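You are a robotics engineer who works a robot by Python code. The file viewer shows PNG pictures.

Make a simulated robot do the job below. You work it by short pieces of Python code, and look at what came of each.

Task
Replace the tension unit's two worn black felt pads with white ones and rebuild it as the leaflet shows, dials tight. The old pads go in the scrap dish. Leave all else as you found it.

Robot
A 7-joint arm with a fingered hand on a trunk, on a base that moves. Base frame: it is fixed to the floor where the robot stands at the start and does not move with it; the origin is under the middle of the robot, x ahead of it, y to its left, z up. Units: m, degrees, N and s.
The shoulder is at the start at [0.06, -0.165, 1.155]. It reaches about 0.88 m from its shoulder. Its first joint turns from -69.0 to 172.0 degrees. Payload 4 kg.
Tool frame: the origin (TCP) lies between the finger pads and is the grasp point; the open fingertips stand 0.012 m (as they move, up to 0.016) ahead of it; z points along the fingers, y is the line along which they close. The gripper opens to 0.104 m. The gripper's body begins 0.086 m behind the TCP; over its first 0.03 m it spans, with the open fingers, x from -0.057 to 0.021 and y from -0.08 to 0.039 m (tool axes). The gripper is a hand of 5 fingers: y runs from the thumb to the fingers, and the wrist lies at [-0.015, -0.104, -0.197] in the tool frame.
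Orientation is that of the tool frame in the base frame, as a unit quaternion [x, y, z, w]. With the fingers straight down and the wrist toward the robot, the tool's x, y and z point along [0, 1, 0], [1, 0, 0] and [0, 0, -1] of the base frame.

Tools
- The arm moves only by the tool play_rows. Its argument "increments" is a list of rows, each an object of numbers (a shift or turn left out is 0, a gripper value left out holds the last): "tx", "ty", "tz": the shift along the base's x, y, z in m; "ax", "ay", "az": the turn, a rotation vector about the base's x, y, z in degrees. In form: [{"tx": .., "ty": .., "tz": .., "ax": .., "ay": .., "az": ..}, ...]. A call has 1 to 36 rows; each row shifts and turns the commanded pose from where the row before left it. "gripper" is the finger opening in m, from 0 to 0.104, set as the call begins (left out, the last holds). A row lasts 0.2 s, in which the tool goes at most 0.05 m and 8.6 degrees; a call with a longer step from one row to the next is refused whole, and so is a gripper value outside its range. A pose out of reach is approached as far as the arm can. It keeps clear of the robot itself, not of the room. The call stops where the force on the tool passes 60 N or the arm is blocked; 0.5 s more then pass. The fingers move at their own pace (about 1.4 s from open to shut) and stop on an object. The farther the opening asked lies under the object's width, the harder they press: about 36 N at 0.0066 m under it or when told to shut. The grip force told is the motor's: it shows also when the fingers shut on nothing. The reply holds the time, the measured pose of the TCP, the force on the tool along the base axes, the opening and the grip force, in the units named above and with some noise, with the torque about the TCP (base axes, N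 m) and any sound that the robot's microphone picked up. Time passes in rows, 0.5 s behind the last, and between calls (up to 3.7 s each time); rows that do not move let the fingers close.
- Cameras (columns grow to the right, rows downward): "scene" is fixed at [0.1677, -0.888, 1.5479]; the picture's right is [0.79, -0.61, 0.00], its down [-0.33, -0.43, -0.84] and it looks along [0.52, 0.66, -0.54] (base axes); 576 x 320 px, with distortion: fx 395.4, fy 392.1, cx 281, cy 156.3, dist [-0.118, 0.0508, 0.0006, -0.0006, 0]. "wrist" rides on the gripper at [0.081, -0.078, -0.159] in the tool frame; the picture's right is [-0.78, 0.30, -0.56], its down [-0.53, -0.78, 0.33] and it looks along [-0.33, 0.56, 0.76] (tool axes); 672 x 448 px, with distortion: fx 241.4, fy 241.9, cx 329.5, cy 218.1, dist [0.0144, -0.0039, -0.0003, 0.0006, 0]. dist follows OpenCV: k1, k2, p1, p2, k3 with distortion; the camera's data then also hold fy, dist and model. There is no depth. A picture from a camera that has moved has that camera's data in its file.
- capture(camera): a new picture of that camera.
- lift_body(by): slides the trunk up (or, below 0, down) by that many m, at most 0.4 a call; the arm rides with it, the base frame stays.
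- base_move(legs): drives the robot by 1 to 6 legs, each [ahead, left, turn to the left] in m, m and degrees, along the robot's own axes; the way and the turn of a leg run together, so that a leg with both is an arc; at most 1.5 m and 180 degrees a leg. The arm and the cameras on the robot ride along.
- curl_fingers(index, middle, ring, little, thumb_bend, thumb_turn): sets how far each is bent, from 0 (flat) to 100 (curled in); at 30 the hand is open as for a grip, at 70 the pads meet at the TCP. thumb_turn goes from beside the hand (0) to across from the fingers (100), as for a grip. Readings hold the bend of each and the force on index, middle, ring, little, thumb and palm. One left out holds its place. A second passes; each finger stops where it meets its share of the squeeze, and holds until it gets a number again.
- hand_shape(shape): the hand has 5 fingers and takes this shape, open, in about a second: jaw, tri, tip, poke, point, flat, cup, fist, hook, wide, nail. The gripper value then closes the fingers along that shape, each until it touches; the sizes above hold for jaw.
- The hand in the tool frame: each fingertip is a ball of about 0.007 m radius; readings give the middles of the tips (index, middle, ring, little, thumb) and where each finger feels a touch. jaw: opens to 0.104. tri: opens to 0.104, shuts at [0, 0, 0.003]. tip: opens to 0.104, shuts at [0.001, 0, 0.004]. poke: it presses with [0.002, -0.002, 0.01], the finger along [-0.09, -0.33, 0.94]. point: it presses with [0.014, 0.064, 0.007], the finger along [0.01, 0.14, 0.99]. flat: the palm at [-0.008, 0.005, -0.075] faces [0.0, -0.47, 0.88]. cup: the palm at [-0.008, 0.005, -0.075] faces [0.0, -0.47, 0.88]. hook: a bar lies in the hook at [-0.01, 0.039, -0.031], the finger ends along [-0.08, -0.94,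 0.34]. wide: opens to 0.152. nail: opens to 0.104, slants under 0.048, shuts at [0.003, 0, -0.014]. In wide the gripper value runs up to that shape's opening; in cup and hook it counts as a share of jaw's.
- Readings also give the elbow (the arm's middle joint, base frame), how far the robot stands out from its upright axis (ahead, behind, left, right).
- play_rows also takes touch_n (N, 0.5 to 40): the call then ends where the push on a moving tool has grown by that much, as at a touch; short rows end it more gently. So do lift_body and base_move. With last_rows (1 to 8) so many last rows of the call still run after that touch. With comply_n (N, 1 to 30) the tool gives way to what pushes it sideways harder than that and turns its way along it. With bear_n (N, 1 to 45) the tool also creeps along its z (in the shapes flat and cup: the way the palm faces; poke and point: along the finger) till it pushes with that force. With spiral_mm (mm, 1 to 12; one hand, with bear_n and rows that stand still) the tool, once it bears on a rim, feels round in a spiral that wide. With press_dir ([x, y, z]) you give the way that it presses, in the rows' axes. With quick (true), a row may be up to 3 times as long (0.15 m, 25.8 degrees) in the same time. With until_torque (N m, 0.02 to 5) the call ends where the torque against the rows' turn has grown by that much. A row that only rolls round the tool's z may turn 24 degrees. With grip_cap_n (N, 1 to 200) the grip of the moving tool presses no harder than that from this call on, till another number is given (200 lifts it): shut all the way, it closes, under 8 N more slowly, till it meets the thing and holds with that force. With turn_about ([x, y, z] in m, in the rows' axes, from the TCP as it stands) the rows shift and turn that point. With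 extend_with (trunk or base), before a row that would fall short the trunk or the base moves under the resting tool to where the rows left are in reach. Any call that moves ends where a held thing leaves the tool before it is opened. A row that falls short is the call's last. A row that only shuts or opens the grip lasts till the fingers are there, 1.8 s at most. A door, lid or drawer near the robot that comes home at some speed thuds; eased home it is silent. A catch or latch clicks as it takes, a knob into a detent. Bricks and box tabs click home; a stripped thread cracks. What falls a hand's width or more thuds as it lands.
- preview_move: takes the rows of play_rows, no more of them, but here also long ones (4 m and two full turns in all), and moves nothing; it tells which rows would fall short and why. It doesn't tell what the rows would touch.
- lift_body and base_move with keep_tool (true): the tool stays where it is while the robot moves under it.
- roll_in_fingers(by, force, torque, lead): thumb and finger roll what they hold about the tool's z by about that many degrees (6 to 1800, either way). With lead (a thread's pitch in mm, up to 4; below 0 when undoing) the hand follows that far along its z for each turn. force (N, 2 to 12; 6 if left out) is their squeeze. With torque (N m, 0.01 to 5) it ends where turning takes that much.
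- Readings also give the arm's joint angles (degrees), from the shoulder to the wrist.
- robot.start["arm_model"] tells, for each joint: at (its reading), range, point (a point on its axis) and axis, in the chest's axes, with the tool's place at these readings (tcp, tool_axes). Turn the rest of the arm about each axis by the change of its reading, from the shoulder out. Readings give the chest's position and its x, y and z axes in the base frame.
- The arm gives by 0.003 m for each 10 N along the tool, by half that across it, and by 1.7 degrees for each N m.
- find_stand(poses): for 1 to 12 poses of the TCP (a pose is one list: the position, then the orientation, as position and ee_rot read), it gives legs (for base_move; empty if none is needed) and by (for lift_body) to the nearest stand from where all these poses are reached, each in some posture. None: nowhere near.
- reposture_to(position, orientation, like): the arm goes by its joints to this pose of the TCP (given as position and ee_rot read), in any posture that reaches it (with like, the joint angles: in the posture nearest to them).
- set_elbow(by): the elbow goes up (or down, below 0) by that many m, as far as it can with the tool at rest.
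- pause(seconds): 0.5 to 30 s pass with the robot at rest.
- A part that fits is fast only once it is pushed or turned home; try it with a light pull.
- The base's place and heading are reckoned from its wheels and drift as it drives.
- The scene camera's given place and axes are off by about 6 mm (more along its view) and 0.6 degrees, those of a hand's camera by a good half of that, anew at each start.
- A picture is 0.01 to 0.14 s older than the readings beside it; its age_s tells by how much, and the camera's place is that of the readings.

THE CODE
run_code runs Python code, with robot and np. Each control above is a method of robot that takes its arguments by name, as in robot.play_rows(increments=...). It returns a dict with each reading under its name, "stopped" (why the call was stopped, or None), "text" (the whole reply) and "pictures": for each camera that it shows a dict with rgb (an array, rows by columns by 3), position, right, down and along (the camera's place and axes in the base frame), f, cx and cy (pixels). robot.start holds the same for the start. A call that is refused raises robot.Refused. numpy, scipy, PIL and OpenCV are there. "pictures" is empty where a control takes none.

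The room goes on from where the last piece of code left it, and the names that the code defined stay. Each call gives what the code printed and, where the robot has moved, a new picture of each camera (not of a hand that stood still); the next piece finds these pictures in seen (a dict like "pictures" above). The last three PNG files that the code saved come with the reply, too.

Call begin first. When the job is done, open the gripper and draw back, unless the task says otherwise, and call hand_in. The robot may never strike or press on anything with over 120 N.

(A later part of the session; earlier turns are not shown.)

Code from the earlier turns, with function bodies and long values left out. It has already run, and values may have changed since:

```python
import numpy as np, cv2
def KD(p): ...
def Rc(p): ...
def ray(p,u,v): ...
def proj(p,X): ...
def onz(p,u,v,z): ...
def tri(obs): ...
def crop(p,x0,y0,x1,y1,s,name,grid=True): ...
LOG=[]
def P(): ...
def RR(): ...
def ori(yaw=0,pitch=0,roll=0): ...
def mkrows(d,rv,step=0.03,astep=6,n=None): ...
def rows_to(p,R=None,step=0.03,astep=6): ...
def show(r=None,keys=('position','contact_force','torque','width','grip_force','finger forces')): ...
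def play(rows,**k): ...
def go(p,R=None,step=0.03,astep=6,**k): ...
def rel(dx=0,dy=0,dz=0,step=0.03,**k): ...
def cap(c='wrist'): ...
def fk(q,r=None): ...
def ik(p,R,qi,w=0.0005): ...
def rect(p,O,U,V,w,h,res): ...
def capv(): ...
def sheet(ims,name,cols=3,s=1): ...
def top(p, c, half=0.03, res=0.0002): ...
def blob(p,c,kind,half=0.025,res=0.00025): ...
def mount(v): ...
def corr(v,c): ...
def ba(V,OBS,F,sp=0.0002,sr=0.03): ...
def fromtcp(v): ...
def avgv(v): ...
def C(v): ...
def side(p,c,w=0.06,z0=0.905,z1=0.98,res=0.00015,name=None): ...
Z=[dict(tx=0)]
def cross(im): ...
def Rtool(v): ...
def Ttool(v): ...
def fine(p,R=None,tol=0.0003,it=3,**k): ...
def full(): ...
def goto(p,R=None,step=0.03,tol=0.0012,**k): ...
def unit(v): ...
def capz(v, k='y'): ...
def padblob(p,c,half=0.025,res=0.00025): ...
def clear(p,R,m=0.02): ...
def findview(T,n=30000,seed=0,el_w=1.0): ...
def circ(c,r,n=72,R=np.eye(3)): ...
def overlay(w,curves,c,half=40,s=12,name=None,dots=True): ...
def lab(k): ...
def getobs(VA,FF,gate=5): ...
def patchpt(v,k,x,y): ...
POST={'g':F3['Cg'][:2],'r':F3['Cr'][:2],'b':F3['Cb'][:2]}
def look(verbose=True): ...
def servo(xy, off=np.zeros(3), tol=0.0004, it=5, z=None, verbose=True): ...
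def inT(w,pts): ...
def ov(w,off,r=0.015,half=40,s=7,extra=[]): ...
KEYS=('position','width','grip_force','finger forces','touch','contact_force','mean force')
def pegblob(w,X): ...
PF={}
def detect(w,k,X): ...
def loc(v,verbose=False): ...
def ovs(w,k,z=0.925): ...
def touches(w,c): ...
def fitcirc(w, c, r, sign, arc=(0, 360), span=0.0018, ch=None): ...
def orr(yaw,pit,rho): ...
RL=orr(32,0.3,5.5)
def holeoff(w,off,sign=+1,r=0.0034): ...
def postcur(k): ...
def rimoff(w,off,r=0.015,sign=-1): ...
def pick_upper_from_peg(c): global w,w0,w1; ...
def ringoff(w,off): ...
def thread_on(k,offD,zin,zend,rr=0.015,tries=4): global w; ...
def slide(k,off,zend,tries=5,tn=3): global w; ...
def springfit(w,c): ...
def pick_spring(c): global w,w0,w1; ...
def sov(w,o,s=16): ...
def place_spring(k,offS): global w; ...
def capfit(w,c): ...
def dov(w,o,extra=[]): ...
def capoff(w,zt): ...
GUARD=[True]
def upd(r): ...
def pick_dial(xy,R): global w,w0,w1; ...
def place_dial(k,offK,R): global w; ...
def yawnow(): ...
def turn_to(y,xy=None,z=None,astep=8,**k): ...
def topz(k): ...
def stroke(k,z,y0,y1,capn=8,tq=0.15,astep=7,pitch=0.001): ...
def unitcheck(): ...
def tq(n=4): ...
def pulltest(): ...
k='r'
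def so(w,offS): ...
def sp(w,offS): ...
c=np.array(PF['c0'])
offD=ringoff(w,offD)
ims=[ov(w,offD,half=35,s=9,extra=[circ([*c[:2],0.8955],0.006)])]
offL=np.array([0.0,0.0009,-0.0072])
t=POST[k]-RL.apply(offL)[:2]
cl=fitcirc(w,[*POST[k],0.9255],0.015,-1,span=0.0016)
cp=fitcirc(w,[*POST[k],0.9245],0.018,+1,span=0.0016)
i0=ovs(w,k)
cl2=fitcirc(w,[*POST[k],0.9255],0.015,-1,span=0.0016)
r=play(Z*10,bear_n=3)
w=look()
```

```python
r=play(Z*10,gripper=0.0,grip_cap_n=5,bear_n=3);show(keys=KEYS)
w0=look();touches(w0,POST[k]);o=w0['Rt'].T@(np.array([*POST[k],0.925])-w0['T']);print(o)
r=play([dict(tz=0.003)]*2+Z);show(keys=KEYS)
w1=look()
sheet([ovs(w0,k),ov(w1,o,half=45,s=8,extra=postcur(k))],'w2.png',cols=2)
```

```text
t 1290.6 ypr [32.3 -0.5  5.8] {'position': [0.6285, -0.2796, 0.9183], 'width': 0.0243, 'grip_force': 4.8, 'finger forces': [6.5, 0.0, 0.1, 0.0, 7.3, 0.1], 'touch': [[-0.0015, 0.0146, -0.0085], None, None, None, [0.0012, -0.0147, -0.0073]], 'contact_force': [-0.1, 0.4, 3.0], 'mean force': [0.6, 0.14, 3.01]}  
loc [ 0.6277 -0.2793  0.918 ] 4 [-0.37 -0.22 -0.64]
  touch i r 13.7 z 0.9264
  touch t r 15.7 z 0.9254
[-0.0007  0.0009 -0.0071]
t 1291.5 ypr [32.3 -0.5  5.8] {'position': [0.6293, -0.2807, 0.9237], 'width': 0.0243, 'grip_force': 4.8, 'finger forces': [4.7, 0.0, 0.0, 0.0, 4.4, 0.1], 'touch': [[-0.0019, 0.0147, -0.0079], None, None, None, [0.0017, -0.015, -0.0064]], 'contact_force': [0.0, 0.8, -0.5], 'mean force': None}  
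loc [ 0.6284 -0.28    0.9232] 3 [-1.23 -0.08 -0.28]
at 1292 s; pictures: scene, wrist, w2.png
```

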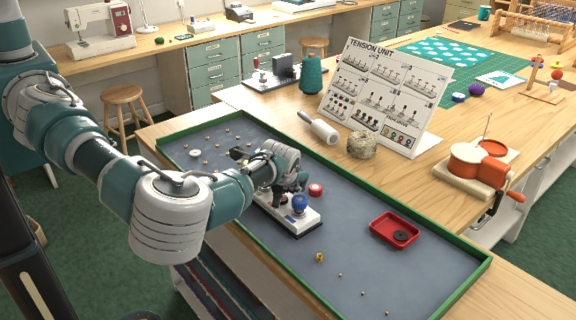

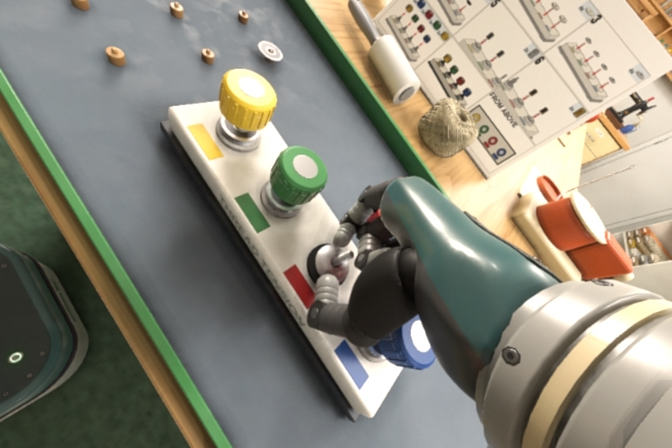

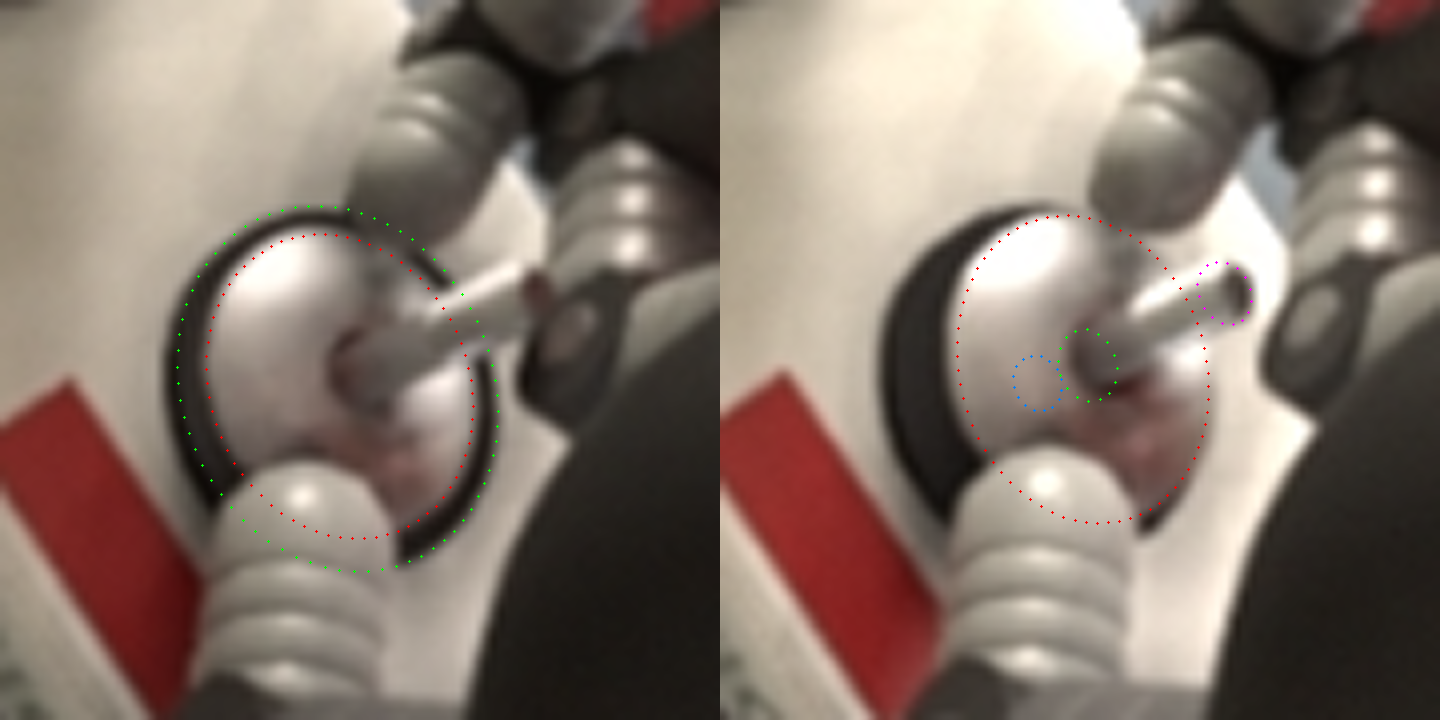

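```python
r=play([dict(tz=0.004)]*5+Z);show(keys=KEYS)
r=play([dict(tz=0.004)]*5+Z);show(keys=KEYS)
r=rel(dz=0.035,step=0.007);show(keys=KEYS)
w=look();offD=rimoff(w,o);ims=[ov(w,offD,half=35,s=9)]
assert r['width']>0.02
c=np.array(PF['b0']);print(c)
t=c[:2]-RL.apply(offD)[:2]
go([0.70,-0.22,1.0],RL,step=0.012);go([0.70,-0.08,0.995],RL,step=0.015);go([*t,0.985],RL,step=0.012);goto([*t,0.915],RL,step=0.01)
show(keys=KEYS)
w=look();offD=rimoff(w,offD)
w=servo(c[:2],offD,tol=0.0005,z=0.897,it=7)
ims.append(ov(w,offD,half=35,s=9,extra=[circ([*c[:2],0.8955],0.006)]))
sheet(ims,'w2.png',cols=2)
```

```text
t 1293.2 ypr [32.3 -0.5  5.8] {'position': [0.6308, -0.2774, 0.9427], 'width': 0.0208, 'grip_force': 4.7, 'finger forces': [3.4, 0.0, 0.0, 0.0, 0.1, 0.0], 'touch': [[-0.0003, 0.0116, -0.0074], None, None, None, None], 'contact_force': [2.9, 1.5, 0.6], 'mean force': None}  
Traceback (most recent call last):
  File "code136", line 2, in <module>
    r=play([dict(tz=0.004)]*5+Z);show(keys=KEYS)
  File "code4", line 26, in play
    r=upd(robot.play_rows(increments=rows[i:i+36],**k))
  File "code111", line 7, in upd
    if GUARD[0] and ((r['stopped'] and 'left the tool' in r['stopped']) or any('thud' in x or 'crack' in x for x in h)): raise RuntimeError('lost: '+r['text'])
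                                                                                                                         ^^^^^^^^^^^^^^^^^^^^^^^^^^^^^^^^^^^^^^
RuntimeError: lost: time_s: 1294.1
position: [0.6298, -0.2785, 0.9459]
ee_rot: [0.483, 0.874, 0.028, -0.042]
contact_force: [0.2, 0.2, -0.2]
torque: [0.01, 0.01, 0.03]
width: 0.013
grip_force: 4.9
shape: nail
bend: [74.0, 100.0, 100.0, 100.0, 50.0, 100.0]
finger forces: [0.0, 0.1, 0.1, 0.0, 0.1, 0.1]
fingertips: [[0.0025, 0.0106, -0.0143], [-0.0088, -0.0035, -0.0565], [-0.0259, -0.0049, -0.0646], [-0.0362, -0.0055, -0.0695], [0.0029, -0.0124, -0.0155]]
joint angles: [66.0, 80.2, -82.2, 108.5, 90.5, -39.4, -6.2]
elbow: [0.2787, -0.4981, 1.222]
joints allow a turn about the tool's z of: [160.0, -170.0]
trunk travel left (down, up): [-0.745, 0.165]
robot x, y, heading: [0.1411, -0.0011, 0.9]
stands out: [0.543, 0.24, 0.24, 0.567]
chest position: [0.1436, -0.0057, 1.2506]
chest axes: [[1.0, 0.0081, -0.0017], [-0.0081, 1.0, 0.0038], [0.0018, -0.0038, 1.0]]
stopped in row 3: the held thing left the tool; the commanded pose is now the measured one
at 1294 s; pictures: scene, wrist
```

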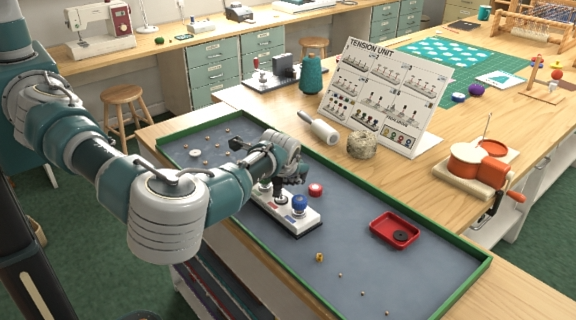

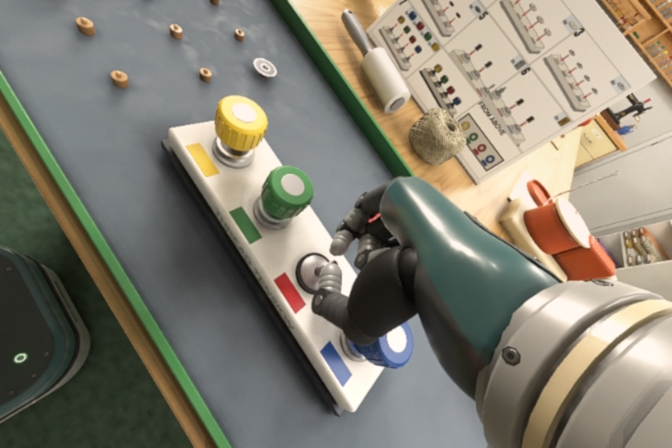

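```python
play(Z*5,gripper=0.036);show(keys=KEYS)
w=servo(POST[k],offL,tol=0.0009,z=0.935,it=2)
cl=fitcirc(w,[*POST[k],0.9255],0.015,-1,span=0.0016);print(cl,POST[k])
cp=fitcirc(w,[*POST[k],0.9245],0.018,+1,span=0.0016);print(cp)
sheet([ovs(w,k)],'w2.png',cols=1)
for i in range(352,366): 
    l=LOG[i];print(i,l['time_s'],l['position'],l['width'],l['grip_force'],l.get('touch'),l['finger forces'],l['contact_force'],l.get('fingertips')[0],l.get('fingertips')[4])
```

```text
t 1296.4 ypr [32.3 -0.5  5.8] {'position': [0.63, -0.2782, 0.9457], 'width': 0.0357, 'grip_force': 0.1, 'finger forces': [0.1, 0.0, 0.1, 0.1, 0.1, 0.1], 'touch': None, 'contact_force': [-0.3, -0.7, -0.3], 'mean force': [-0.11, -0.18, -0.02]}  
  err mm [ -0.97  -1.11 -10.89] 7
  err mm [ 0.55  0.   -0.27] 6
(array([ 0.6295, -0.2801,  0.9255]), np.float64(0.015194999728203632), 55) [ 0.6292 -0.28  ]
(array([ 0.6285, -0.2803,  0.9245]), np.float64(0.01845767531038924), 56)
352 564.6 [0.6258, -0.1476, 0.9259] 0.0269 0.1 None [0.0, 0.0, 0.0, 0.0, 0.1, 0.0] [0.4, 0.0, 1.0] [0.0029, 0.0202, -0.0151] [0.0022, -0.0206, -0.015]
353 565.2 [0.6238, -0.1461, 0.92] 0.0261 0.1 None [0.0, 0.0, 0.1, 0.0, 0.0, 0.0] [0.4, 0.5, -0.6] [0.0029, 0.0202, -0.0151] [0.0019, -0.0217, -0.0147]
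354 565.7 [0.624, -0.1465, 0.9195] 0.0261 0.0 None [0.0, 0.0, 0.1, 0.1, 0.1, 0.0] [-0.7, -0.3, 0.1] [0.0029, 0.0202, -0.0151] [0.0019, -0.0217, -0.0147]
355 566.2 [0.624, -0.1479, 0.9207] 0.0261 0.0 None [0.0, 0.0, 0.0, 0.1, 0.0, 0.0] [-0.1, -0.8, -0.6] [0.0029, 0.0202, -0.0151] [0.0019, -0.0217, -0.0147]
356 568.6 [0.6241, -0.1483, 0.9176] 0.0261 0.0 [[0.0063, 0.0162, -0.0062], None, None, None, [-0.0006, -0.0157, -0.0068]] [2.1, 0.1, 0.0, 0.0, 2.1, 0.1] [-0.2, -1.0, 4.0] [0.0029, 0.0202, -0.0151] [0.0022, -0.022, -0.0152]
357 570.8 [0.6243, -0.1483, 0.9178] 0.0234 5.1 [[0.0, 0.0139, -0.0079], None, None, None, [-0.0005, -0.0146, -0.0068]] [5.7, 0.0, 0.1, 0.0, 6.0, 0.0] [0.0, 0.1, 3.1] [0.0026, 0.0185, -0.0136] [0.0021, -0.0205, -0.014]
358 571.7 [0.6249, -0.1483, 0.9222] 0.023 5.6 [[-0.0025, 0.0134, -0.0077], None, None, None, [0.0016, -0.0145, -0.0066]] [3.6, 0.0, 0.0, 0.0, 3.6, 0.0] [1.2, 0.4, 0.0] [0.0026, 0.0185, -0.0136] [0.0021, -0.0205, -0.014]
359 573.2 [0.6231, -0.1474, 0.9425] 0.0229 5.0 [[-0.0016, 0.0145, -0.0076], None, None, None, [-0.0015, -0.0138, -0.0067]] [3.6, 0.0, 0.1, 0.1, 3.7, 0.0] [0.5, 0.3, -0.4] [0.0024, 0.019, -0.0129] [0.0021, -0.0205, -0.014]
360 576.2 [0.6232, -0.1473, 0.9424] 0.0229 4.5 [[-0.0017, 0.0136, -0.008], None, None, None, [-0.0003, -0.0138, -0.0072]] [3.7, 0.0, 0.0, 0.1, 3.7, 0.1] [0.3, -0.5, -0.7] [0.0024, 0.019, -0.0129] [0.0021, -0.0205, -0.014]
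361 577.7 [0.6233, -0.1494, 0.9638] 0.0229 4.8 [[-0.0017, 0.014, -0.0076], None, None, None, [0.0003, -0.0147, -0.0079]] [4.1, 0.0, 0.1, 0.0, 4.2, 0.0] [-0.1, 0.4, 0.3] [0.0024, 0.019, -0.0129] [0.0032, -0.0193, -0.0148]
362 579.9 [0.6497, -0.064, 0.9592] 0.0229 4.8 [[-0.0022, 0.0143, -0.0076], None, None, None, [0.0, -0.0138, -0.008]] [4.1, 0.0, 0.0, 0.0, 4.1, 0.0] [0.9, 0.6, 0.9] [0.0024, 0.019, -0.0129] [0.0032, -0.0193, -0.0148]
363 581.8 [0.6607, -0.0315, 0.9122] 0.0224 5.0 [[-0.0019, 0.0143, -0.0079], None, None, None, [0.0002, -0.0136, -0.007]] [4.2, 0.1, 0.0, 0.0, 4.3, 0.0] [0.5, -0.1, -0.7] [0.0035, 0.0176, -0.0134] [0.0026, -0.0203, -0.0147]
364 582.8 [0.6617, -0.031, 0.8987] 0.0224 5.1 [[-0.0023, 0.0146, -0.008], None, None, None, [0.0004, -0.0138, -0.0068]] [4.3, 0.0, 0.0, 0.1, 4.5, 0.0] [-0.2, 0.3, -0.2] [0.0035, 0.0176, -0.0134] [0.0026, -0.0203, -0.0147]
365 583.3 [0.6592, -0.0301, 0.897] 0.0223 4.9 [[-0.0024, 0.0138, -0.0074], None, None, None, [0.0002, -0.0143, -0.0066]] [4.3, 0.0, 0.0, 0.1, 4.3, 0.0] [0.6, 0.4, 0.1] [0.0035, 0.0176, -0.0134] [0.0026, -0.0203, -0.0147]
at 1297 s; pictures: scene, wrist, w2.png
```

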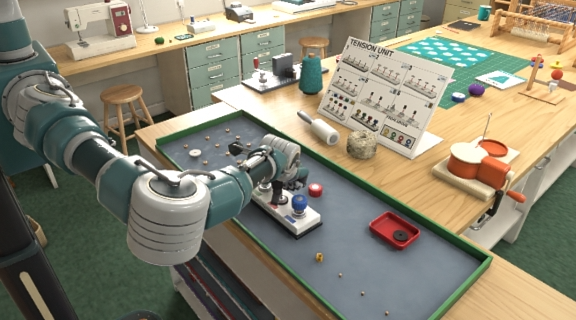

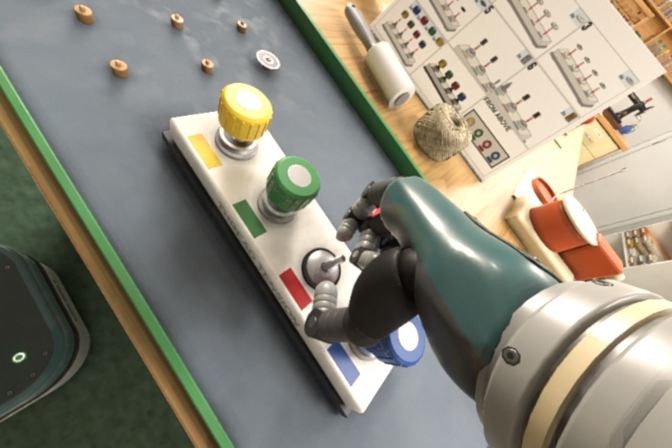

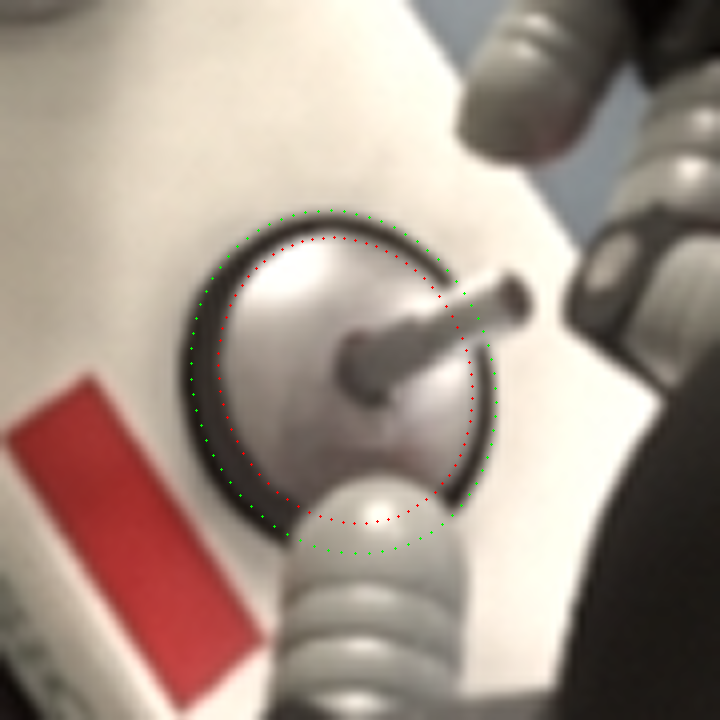

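```python
rel(dz=-0.008,step=0.003,touch_n=2.2)
play(Z*5,gripper=0.0262)
w=servo(POST[k],offL,tol=0.0004,z=0.9205,it=12)
show(keys=KEYS)
r=play(Z*10,bear_n=4);show(keys=KEYS+('fingertips',))
w=look();touches(w,POST[k]);print((inT(w,offL)[0][:2]-POST[k])*1000)
sheet([ovs(w,k)],'w2.png',cols=1)
```

```text
err mm [ 0.11 -0.05 -6.11] 5
  err mm [ 0.25  0.23 -0.07] 5
t 1300.4 ypr [32.1 -0.5  5.8] {'position': [0.6285, -0.2802, 0.9205], 'width': 0.0273, 'grip_force': 0.1, 'finger forces': [0.1, 0.0, 0.0, 0.0, 0.0, 0.0], 'touch': None, 'contact_force': [0.3, -0.2, 0.0], 'mean force': None}  
t 1302.6 ypr [32.1 -0.5  5.8] {'position': [0.6292, -0.28, 0.9182], 'width': 0.0256, 'grip_force': 0.0, 'finger forces': [0.7, 0.0, 0.0, 0.1, 3.6, 0.0], 'touch': [[0.0042, 0.0158, -0.0056], None, None, None, [-0.0023, -0.016, -0.0074]], 'contact_force': [-0.6, -0.7, 3.6], 'mean force': [-0.24, -0.16, 3.53], 'fingertips': [[0.0016, 0.0199, -0.0129], [-0.0086, -0.0041, -0.0467], [-0.0251, -0.0071, -0.0552], [-0.036, -0.0079, -0.0616], [0.0022, -0.0209, -0.0159]]}  
loc [ 0.6283 -0.2797  0.9181] 4 [-0.68  0.12 -0.2 ]
  touch i r 15.8 z 0.9242
  touch t r 16.8 z 0.9251
[0.2505 0.1429]
at 1303 s; pictures: scene, wrist, w2.png
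```

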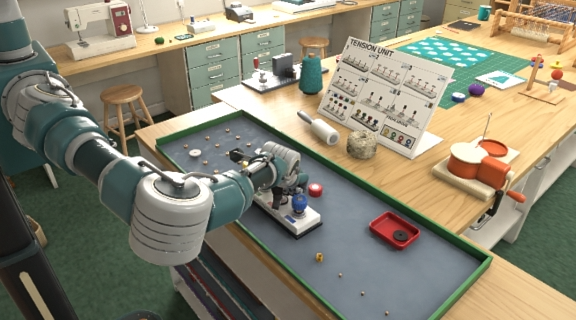

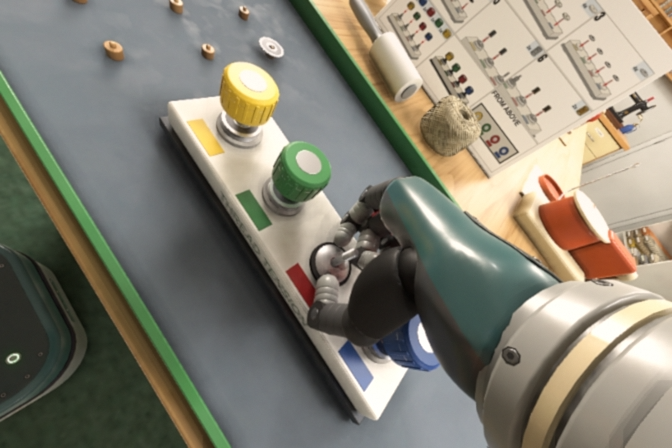

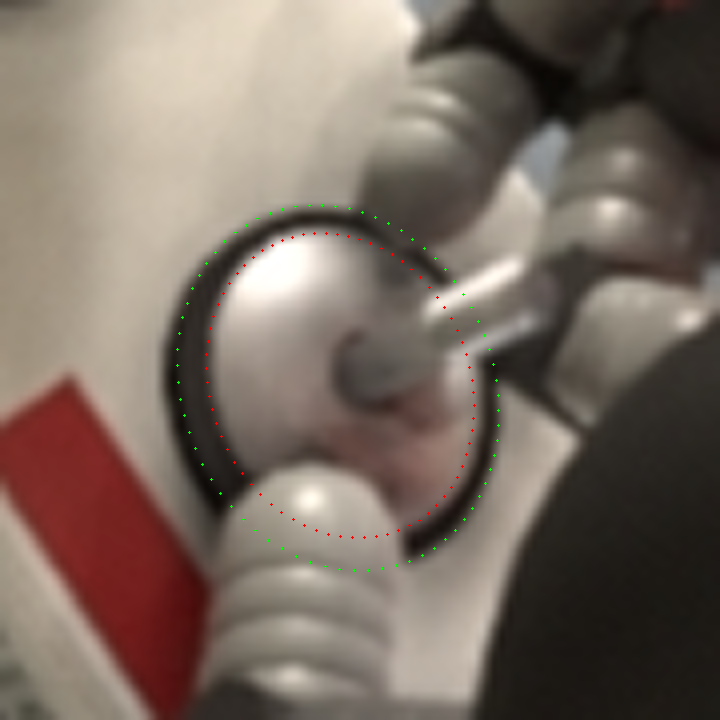

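```python
r=play(Z*10,gripper=0.0,grip_cap_n=6,bear_n=4);show(keys=KEYS+('fingertips',))
w0=look();touches(w0,POST[k]);o=w0['Rt'].T@(np.array([*POST[k],0.925])-w0['T']);print(o)
GUARD[0]=False
r=play([dict(tz=0.002)]*3+Z*4);show(keys=KEYS+('fingertips',))
GUARD[0]=True
w1=look();print((inT(w1,o)[0][:2]-POST[k])*1000)
sheet([ovs(w0,k),ov(w1,o,half=45,s=8,extra=postcur(k))],'w2.png',cols=2)
```

```text
t 1304.8 ypr [32.2 -0.5  5.8] {'position': [0.629, -0.2799, 0.9181], 'width': 0.0224, 'grip_force': 6.4, 'finger forces': [8.9, 0.0, 0.0, 0.1, 7.8, 0.1], 'touch': [[-0.0006, 0.0146, -0.0067], None, None, None, [-0.0011, -0.0138, -0.0074]], 'contact_force': [1.0, -0.8, 2.8], 'mean force': [0.44, -0.31, 3.96], 'fingertips': [[0.0023, 0.0187, -0.0129], [-0.0094, -0.0032, -0.0587], [-0.0255, -0.0061, -0.0645], [-0.0363, -0.0064, -0.07], [0.0021, -0.0192, -0.0151]]}  
loc [ 0.6282 -0.2796  0.9181] 4 [-0.68  0.07 -0.21]
  touch i r 13.9 z 0.9248
  touch t r 14.5 z 0.9252
[-0.0002  0.0007 -0.007 ]
t 1306.3 ypr [32.1 -0.5  5.8] {'position': [0.6289, -0.2801, 0.9227], 'width': 0.0215, 'grip_force': 6.0, 'finger forces': [5.5, 0.0, 0.0, 0.0, 5.7, 0.0], 'touch': [[-0.0021, 0.014, -0.0073], None, None, None, [-0.0013, -0.0145, -0.0073]], 'contact_force': [0.9, -0.2, -0.3], 'mean force': [0.33, -0.69, -0.56], 'fingertips': [[0.0023, 0.018, -0.0127], [-0.0094, -0.0032, -0.0587], [-0.0248, -0.0039, -0.0664], [-0.0363, -0.0064, -0.07], [0.0021, -0.0192, -0.0151]]}  
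loc [ 0.628  -0.2796  0.9223] 5 [-0.44  0.08 -0.31]
[-0.1497  0.0001]
at 1306 s; pictures: scene, wrist, w2.png
```

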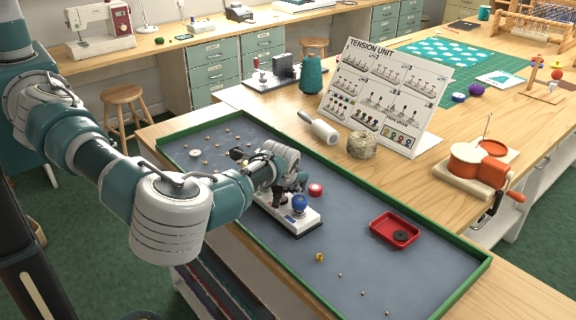

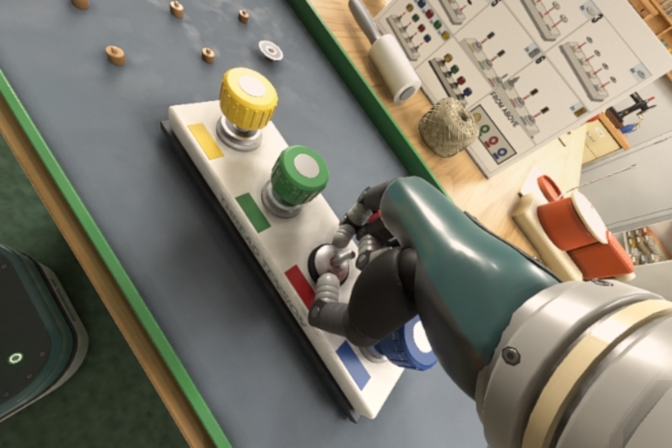

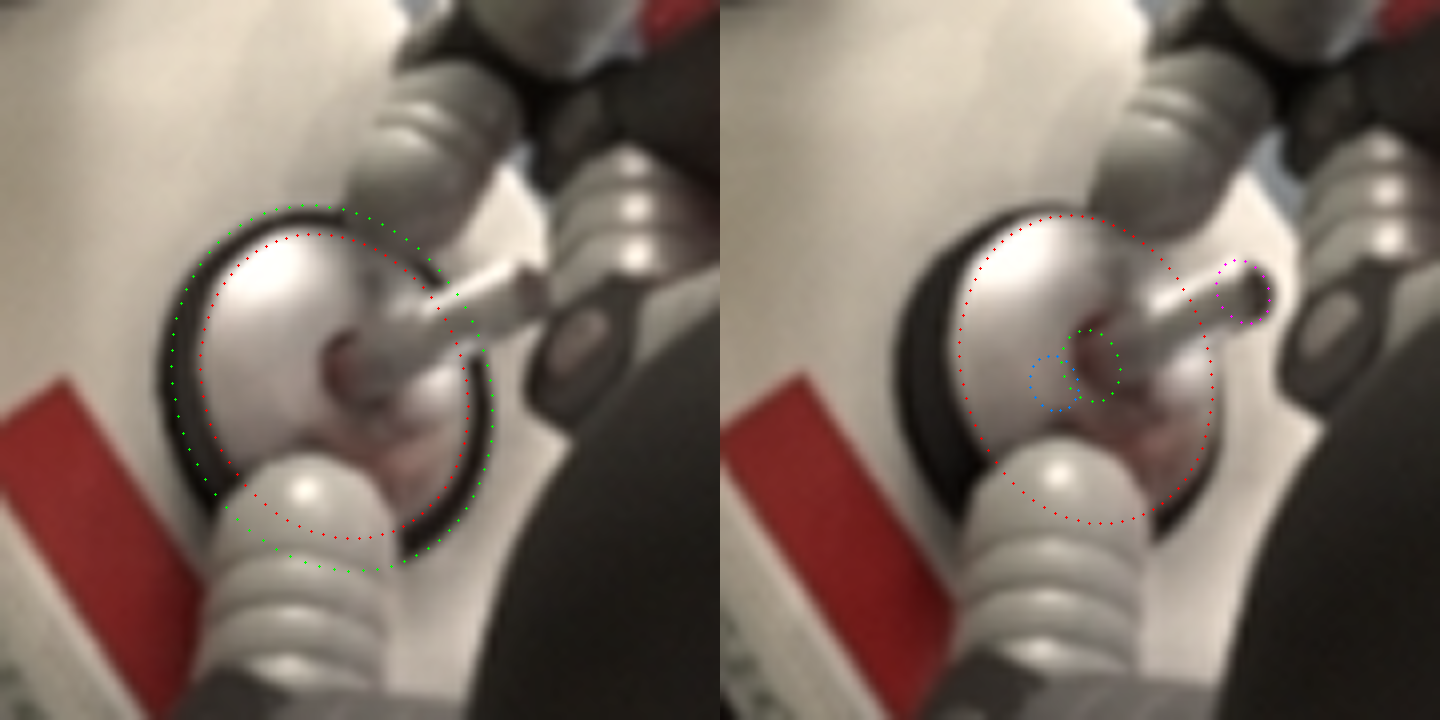

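```python
r=play([dict(tz=0.0025)]*16+Z*2);show(keys=KEYS)
w=look();offD=rimoff(w,o);ims=[ov(w,offD,half=35,s=9,extra=postcur(k))]
sheet(ims,'w2.png',cols=1)
```

```text
t 1310.0 ypr [32.3 -0.5  5.8] {'position': [0.6291, -0.2786, 0.9615], 'width': 0.0217, 'grip_force': 6.3, 'finger forces': [6.5, 0.1, 0.1, 0.0, 6.3, 0.1], 'touch': [[-0.0026, 0.0129, -0.0088], None, None, None, [-0.0008, -0.015, -0.0075]], 'contact_force': [0.1, -0.4, 0.7], 'mean force': [0.32, -0.09, 0.2]}  
loc [ 0.6276 -0.2789  0.9621] 8 [-0.55  0.63 -1.22]
rim [ 0.0003  0.0005 -0.0069] 0.015 45
at 1310 s; pictures: scene, wrist, w2.png
```

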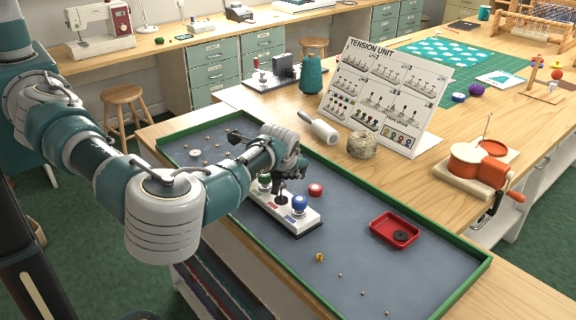

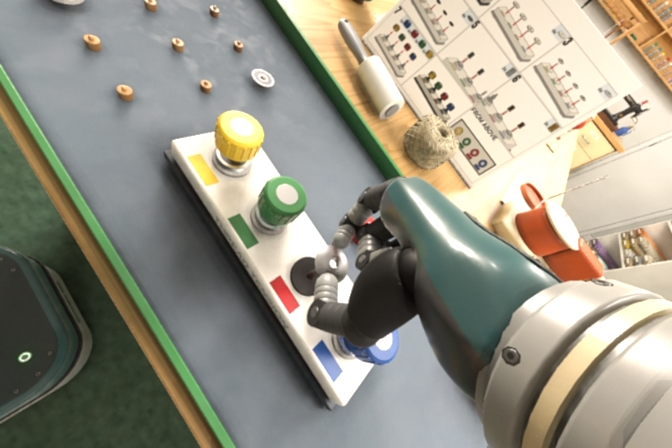

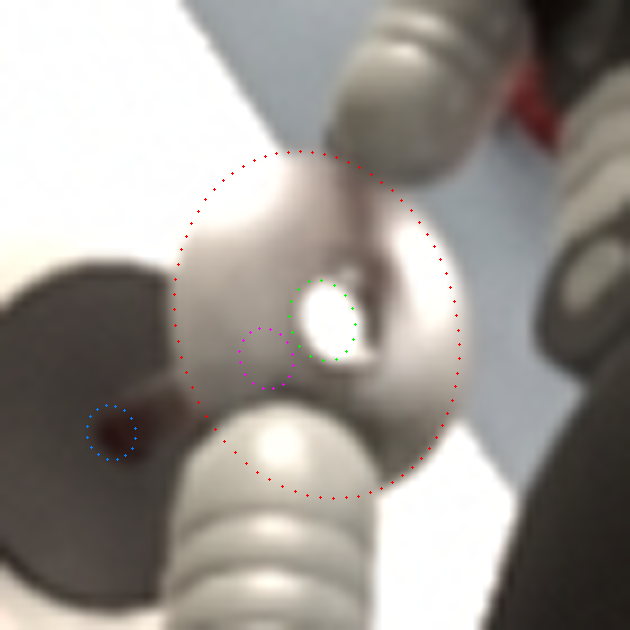

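```python
r=rel(dz=0.035,step=0.007);show(keys=KEYS)
c=np.array(PF['b0']);print(c)
t=c[:2]-RL.apply(offD)[:2]
go([0.70,-0.22,0.998],RL,step=0.012);go([0.70,-0.08,0.995],RL,step=0.015);go([*t,0.985],RL,step=0.012);goto([*t,0.915],RL,step=0.01)
show(keys=KEYS)
w=look();offD=rimoff(w,offD);ims=[ov(w,offD,half=35,s=9)]
w=servo(c[:2],offD,tol=0.0005,z=0.897,it=7)
ims.append(ov(w,offD,half=35,s=9,extra=[circ([*c[:2],0.8955],0.006)]))
sheet(ims,'w2.png',cols=2)
```

```text
t 1311.5 ypr [32.1 -0.5  5.8] {'position': [0.6273, -0.2787, 0.9956], 'width': 0.0217, 'grip_force': 6.0, 'finger forces': [6.5, 0.1, 0.0, 0.0, 6.4, 0.0], 'touch': [[-0.0017, 0.0129, -0.0081], None, None, None, [-0.0009, -0.0156, -0.0068]], 'contact_force': [1.4, 0.1, 0.7], 'mean force': None}  
[ 0.6609 -0.0306  0.8924]
t 1319.7 ypr [31.8 -0.4  5.6] {'position': [0.6608, -0.0307, 0.9148], 'width': 0.0216, 'grip_force': 5.5, 'finger forces': [6.4, 0.0, 0.0, 0.1, 6.4, 0.1], 'touch': [[-0.0016, 0.0132, -0.0067], None, None, None, [-0.0018, -0.0147, -0.0079]], 'contact_force': [-0.2, -0.1, -0.7], 'mean force': None}  
loc [ 0.661  -0.031   0.9158] 9 [0.21 0.03 0.19]
rim [-0.0002  0.0016 -0.007 ] 0.0143 41
  err mm [ -1.95   0.25 -18.82] 9
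  err mm [ 0.32 -0.07  0.47] 8
at 1321 s; pictures: scene, wrist, w2.png
```

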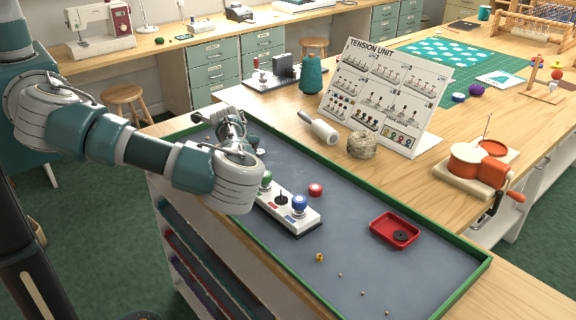

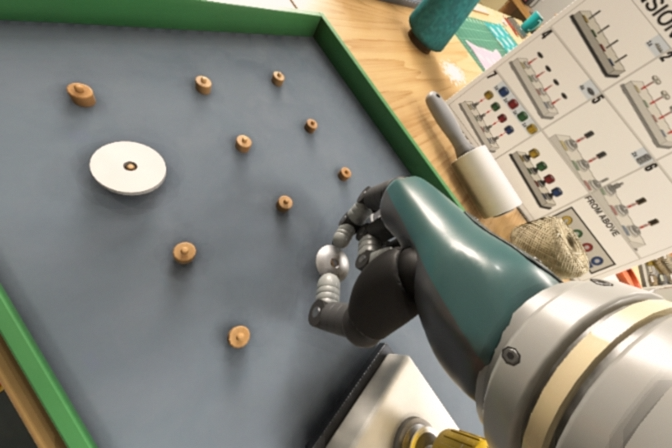

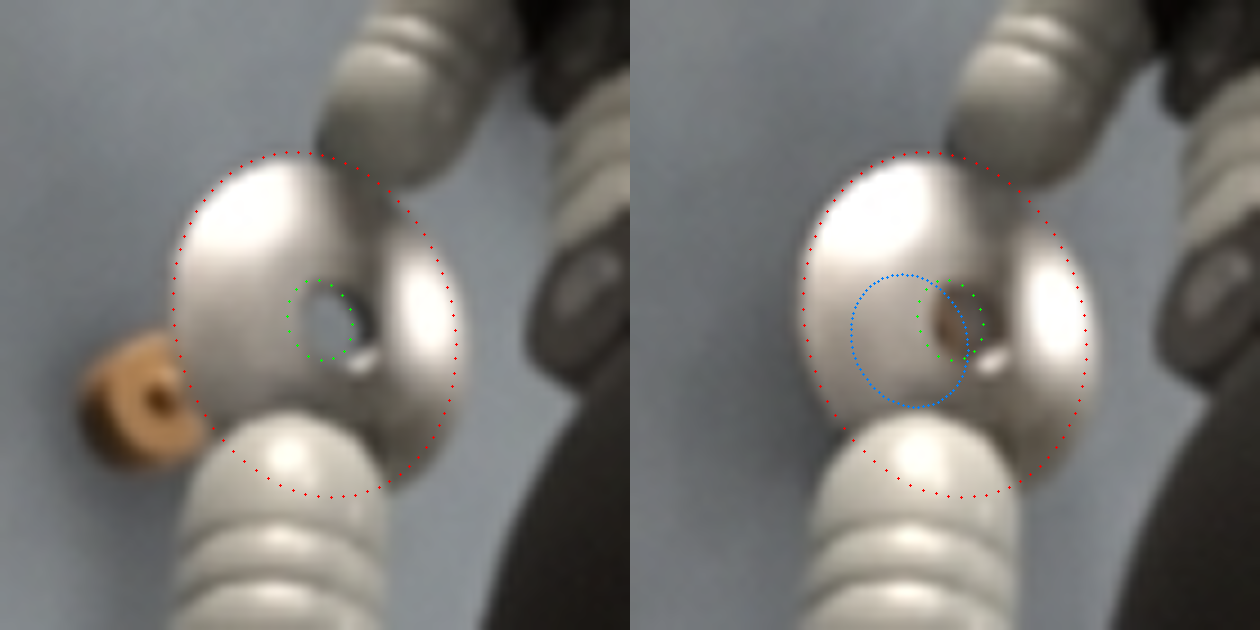

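```python
offD=np.array([-0.0003,0.0007,-0.007])
w=servo(c[:2],offD,tol=0.0005,z=0.8965,it=6)
r=rel(dz=-0.0095,step=0.001,touch_n=1.5);show(keys=KEYS)
w=look();ims=[ov(w,offD,half=35,s=9,extra=[circ([*c[:2],0.8955],0.006)])]
print('TCP z',w['T'][2])
if w['T'][2]<0.8897:
    GUARD[0]=False;play(Z*6,gripper=0.04);GUARD[0]=True
    rel(dz=0.025,step=0.005);w=look()
    cd=fitcirc(w,[*c[:2],0.896],0.015,-1);print(cd,c)
    ims.append(overlay(w,[circ(cd[0],0.015)],cd[0],35,9))
sheet(ims,'w2.png',cols=2)
```

```text
err mm [ 1.06  0.52 -0.02] 8
  err mm [-0.11  0.41 -0.11] 8
t 1324.7 ypr [31.8 -0.4  5.6] {'position': [0.6602, -0.0318, 0.8885], 'width': 0.0218, 'grip_force': 6.3, 'finger forces': [5.9, 0.0, 0.0, 0.0, 5.8, 0.0], 'touch': [[-0.0014, 0.014, -0.0073], None, None, None, [-0.0016, -0.0139, -0.0072]], 'contact_force': [0.6, -0.1, 0.7], 'mean force': None} STOP: stopped in row 10: the force on the tool changed by as much as was asked; the commanded pose now lies on the row's line, as far along as the tool got
loc [ 0.6605 -0.0318  0.8883] 8 [0.1  0.36 0.13]
TCP z 0.888253460250159
loc [ 0.661  -0.031   0.9136] 8 [-0.36  0.71 -0.39]
(array([ 0.661 , -0.0319,  0.896 ]), np.float64(0.015051114933206686), 70) [ 0.6609 -0.0306  0.8924]
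at 1328 s; pictures: scene, wrist, w2.png
```

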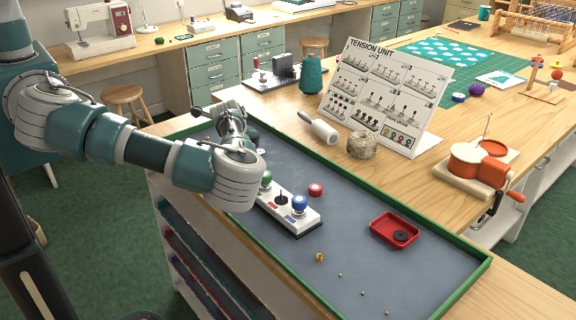

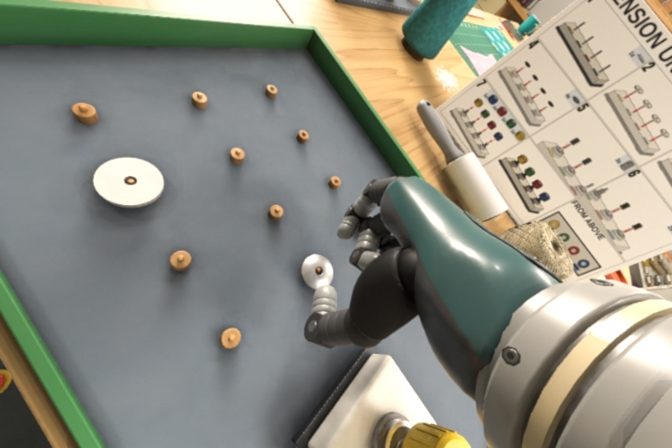

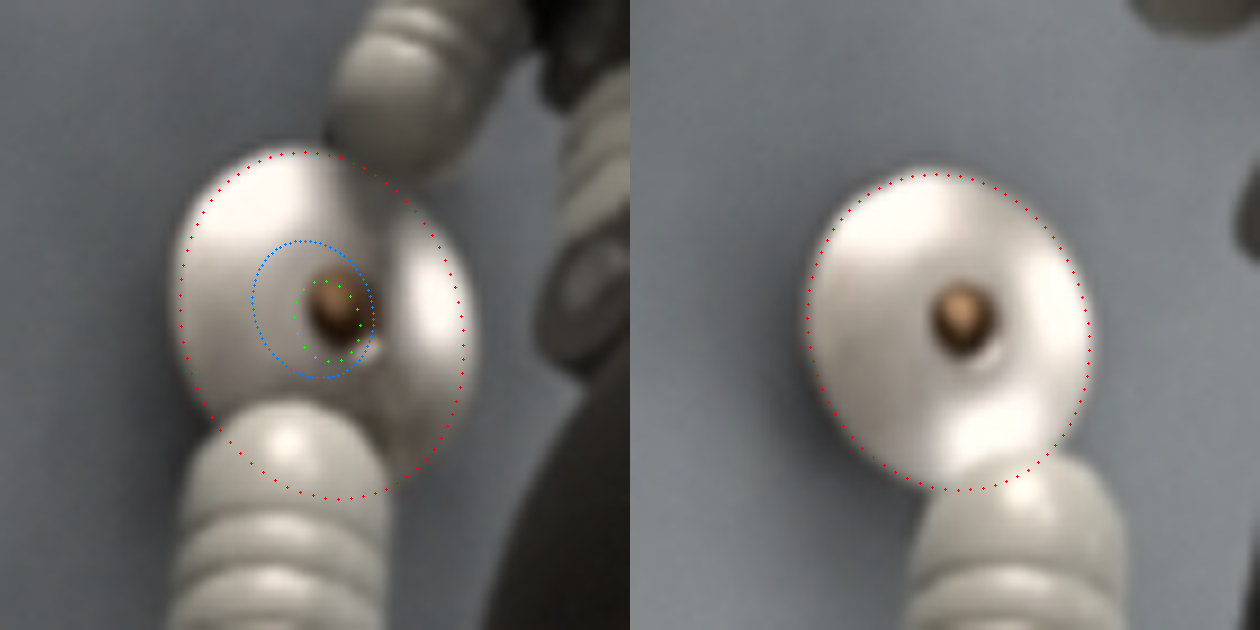

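```python
RB=orr(30,0.5,2);offB=np.array([0.0012,-0.0002,-0.007])
rel(dz=0.09,step=0.02)
t=POST[k]-RB.apply(offB)[:2]
go([*t,1.005],RB,step=0.025);goto([*t,0.97],RB,step=0.012)
w=servo(POST[k],offB,tol=0.0009,z=0.968,it=2)
cp=fitcirc(w,[*POST[k],0.9235],0.018,+1,span=0.0016);print(cp)
i0=ovs(w,k)
r=rel(dz=-0.042,step=0.004,touch_n=2.2);show(keys=KEYS)
assert not r['stopped']
w=servo(POST[k],offB,tol=0.0007,z=0.923,it=4)
r=rel(dz=-0.005,step=0.0015,touch_n=2.0);show(keys=KEYS)
w=servo(POST[k],offB,tol=0.0006,z=0.9168,it=5);show(keys=KEYS)
sheet([i0,ovs(w,k)],'w2.png',cols=2)
```

```text
err mm [-0.36  0.   -2.02] 7
  err mm [-0.16 -0.78 -0.42] 7
(array([ 0.6286, -0.2801,  0.9235]), np.float64(0.01827313351651366), 67)
t 1337.3 ypr [30.  -0.3  1.8] {'position': [0.6298, -0.2796, 0.9247], 'width': 0.0414, 'grip_force': 0.0, 'finger forces': [0.1, 0.0, 0.0, 0.0, 0.1, 0.1], 'touch': None, 'contact_force': [-0.7, -0.2, 0.3], 'mean force': None}  
  err mm [ 0.18 -1.07 -3.12] 4
  err mm [ 0.3  -0.65  0.24] 4
  err mm [-0.89 -0.32  0.05] 4
  err mm [-0.6   0.4   0.21] 4
  err mm [-0.08  0.51 -0.26] 4
t 1341.2 ypr [30.  -0.3  1.8] {'position': [0.6294, -0.2816, 0.9195], 'width': 0.0414, 'grip_force': 0.2, 'finger forces': [0.0, 0.0, 0.0, 0.1, 0.0, 0.0], 'touch': None, 'contact_force': [-0.2, -0.6, 0.8], 'mean force': None}  
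  err mm [ 0.61  1.07 -2.13] 4
  err mm [-0.26 -1.18  0.09] 3
  err mm [-1.34 -0.63  0.55] 1
  err mm [0.2  0.54 0.5 ] 3
t 1342.7 ypr [30.  -0.3  1.8] {'position': [0.6304, -0.2813, 0.9167], 'width': 0.0414, 'grip_force': 0.1, 'finger forces': [0.1, 0.0, 0.0, 0.0, 0.0, 0.0], 'touch': None, 'contact_force': [-0.5, 0.0, -0.2], 'mean force': None}
at 1343 s; pictures: scene, wrist, w2.png
```

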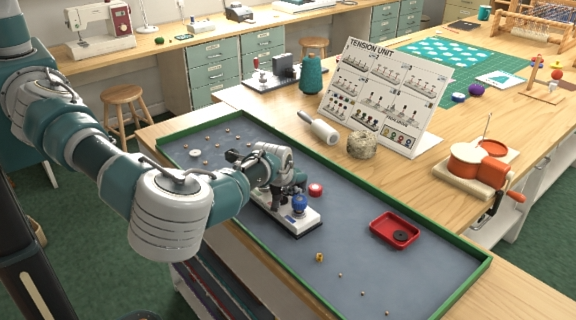

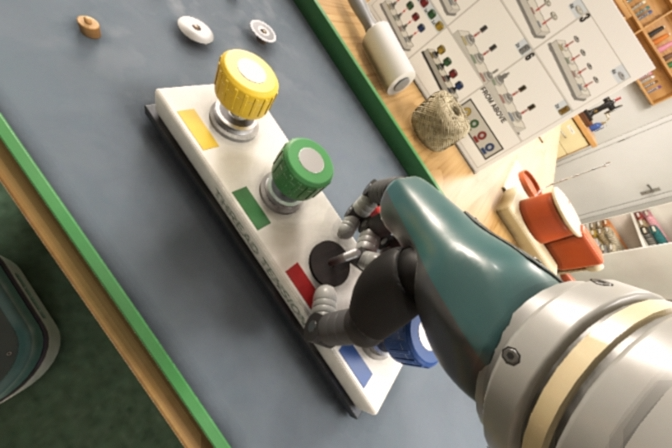

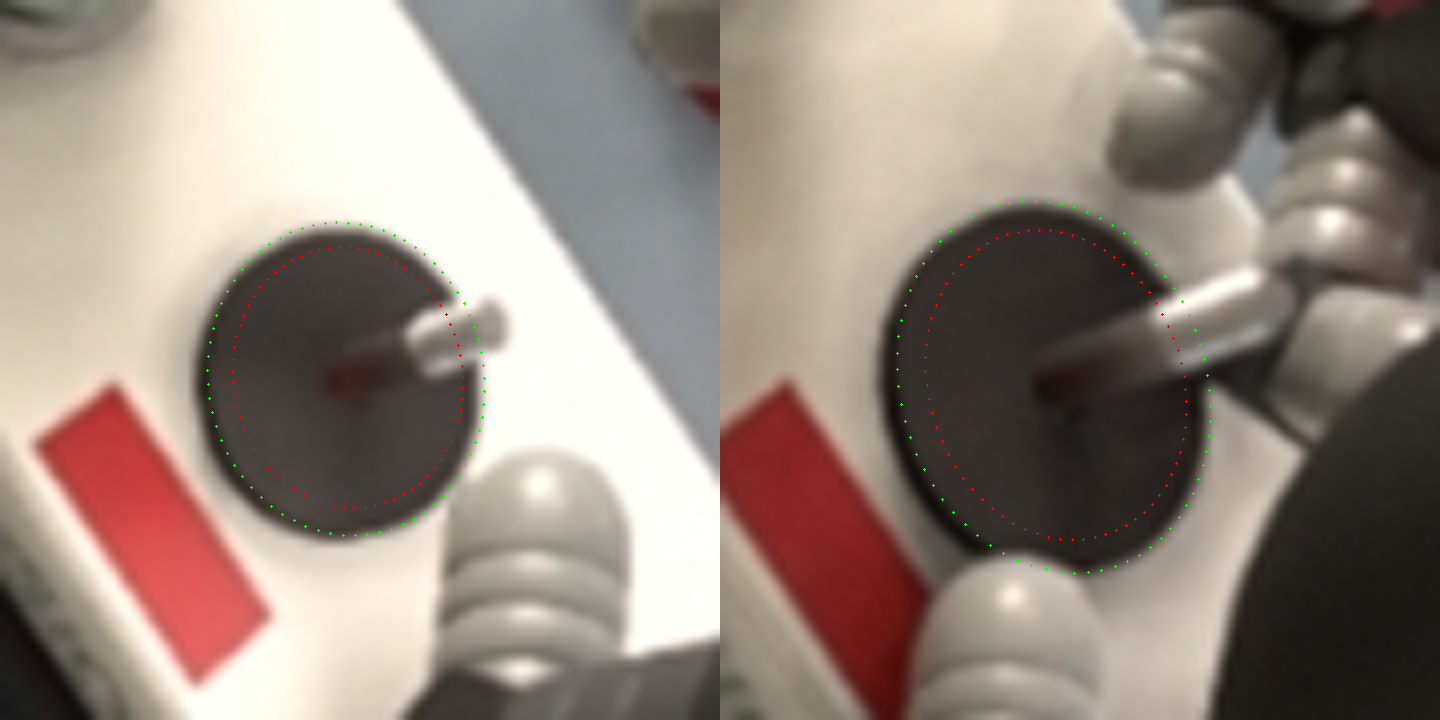

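```python
r=play(Z*10,gripper=0.0,grip_cap_n=5.5);show(keys=KEYS)
w0=look();touches(w0,POST[k]);o=w0['Rt'].T@(np.array([*POST[k],0.925])-w0['T']);print(o)
r=play([dict(tz=0.002)]*3+Z*2);show(keys=KEYS)
w1=look();ims=[ov(w1,o,r=0.018,half=45,s=8,extra=postcur(k))]
assert r['width']>0.024
r=play([dict(tz=0.003)]*14+Z*2);show(keys=KEYS)
w=look();ims.append(ov(w,o,r=0.018,half=45,s=8,extra=postcur(k)))
sheet(ims,'w2.png',cols=2)
```

```text
t 1345.5 ypr [30.  -0.3  1.8] {'position': [0.6303, -0.281, 0.9169], 'width': 0.027, 'grip_force': 5.4, 'finger forces': [6.8, 0.0, 0.0, 0.0, 6.7, 0.1], 'touch': [[-0.0016, 0.0166, -0.0073], None, None, None, [-0.0008, -0.0173, -0.0068]], 'contact_force': [-0.3, 0.0, 0.9], 'mean force': [0.19, 0.24, 0.68]}  
loc [ 0.6295 -0.281   0.9166] 3 [-0.59  0.6  -0.43]
  touch i r 16.6 z 0.9239
  touch t r 17.7 z 0.9233
[ 0.0013  0.0003 -0.0083]
Traceback (most recent call last):
  File "code144", line 3, in <module>
    r=play([dict(tz=0.002)]*3+Z*2);show(keys=KEYS)
  File "code4", line 26, in play
    r=upd(robot.play_rows(increments=rows[i:i+36],**k))
  File "code111", line 7, in upd
    if GUARD[0] and ((r['stopped'] and 'left the tool' in r['stopped']) or any('thud' in x or 'crack' in x for x in h)): raise RuntimeError('lost: '+r['text'])
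                                                                                                                         ^^^^^^^^^^^^^^^^^^^^^^^^^^^^^^^^^^^^^^
RuntimeError: lost: time_s: 1346.7
position: [0.631, -0.2799, 0.9222]
ee_rot: [0.5, 0.866, 0.01, -0.012]
contact_force: [-0.7, -0.3, -0.8]
torque: [-0.01, -0.02, -0.04]
width: 0.0137
grip_force: 5.4
shape: nail
bend: [75.0, 100.0, 100.0, 100.0, 50.0, 100.0]
finger forces: [0.0, 0.0, 0.1, 0.1, 0.1, 0.0]
fingertips: [[0.0039, 0.0111, -0.0146], [-0.0093, -0.0034, -0.0573], [-0.0258, -0.0046, -0.0647], [-0.0361, -0.0059, -0.0682], [0.0021, -0.0157, -0.0166]]
joint angles: [62.4, 79.0, -83.5, 109.5, 77.2, -35.1, 3.6]
elbow: [0.2821, -0.4931, 1.2206]
joints allow a turn about the tool's z of: [160.0, -170.0]
trunk travel left (down, up): [-0.752, 0.158]
robot x, y, heading: [0.1412, -0.0011, 0.9]
stands out: [0.54, 0.24, 0.24, 0.566]
chest position: [0.145, -0.0048, 1.2574]
chest axes: [[1.0, 0.0085, -0.0018], [-0.0085, 1.0, 0.0037], [0.0018, -0.0037, 1.0]]
stopped in row 4: the held thing left the tool; the commanded pose is now the measured one
at 1347 s; pictures: scene, wrist
```

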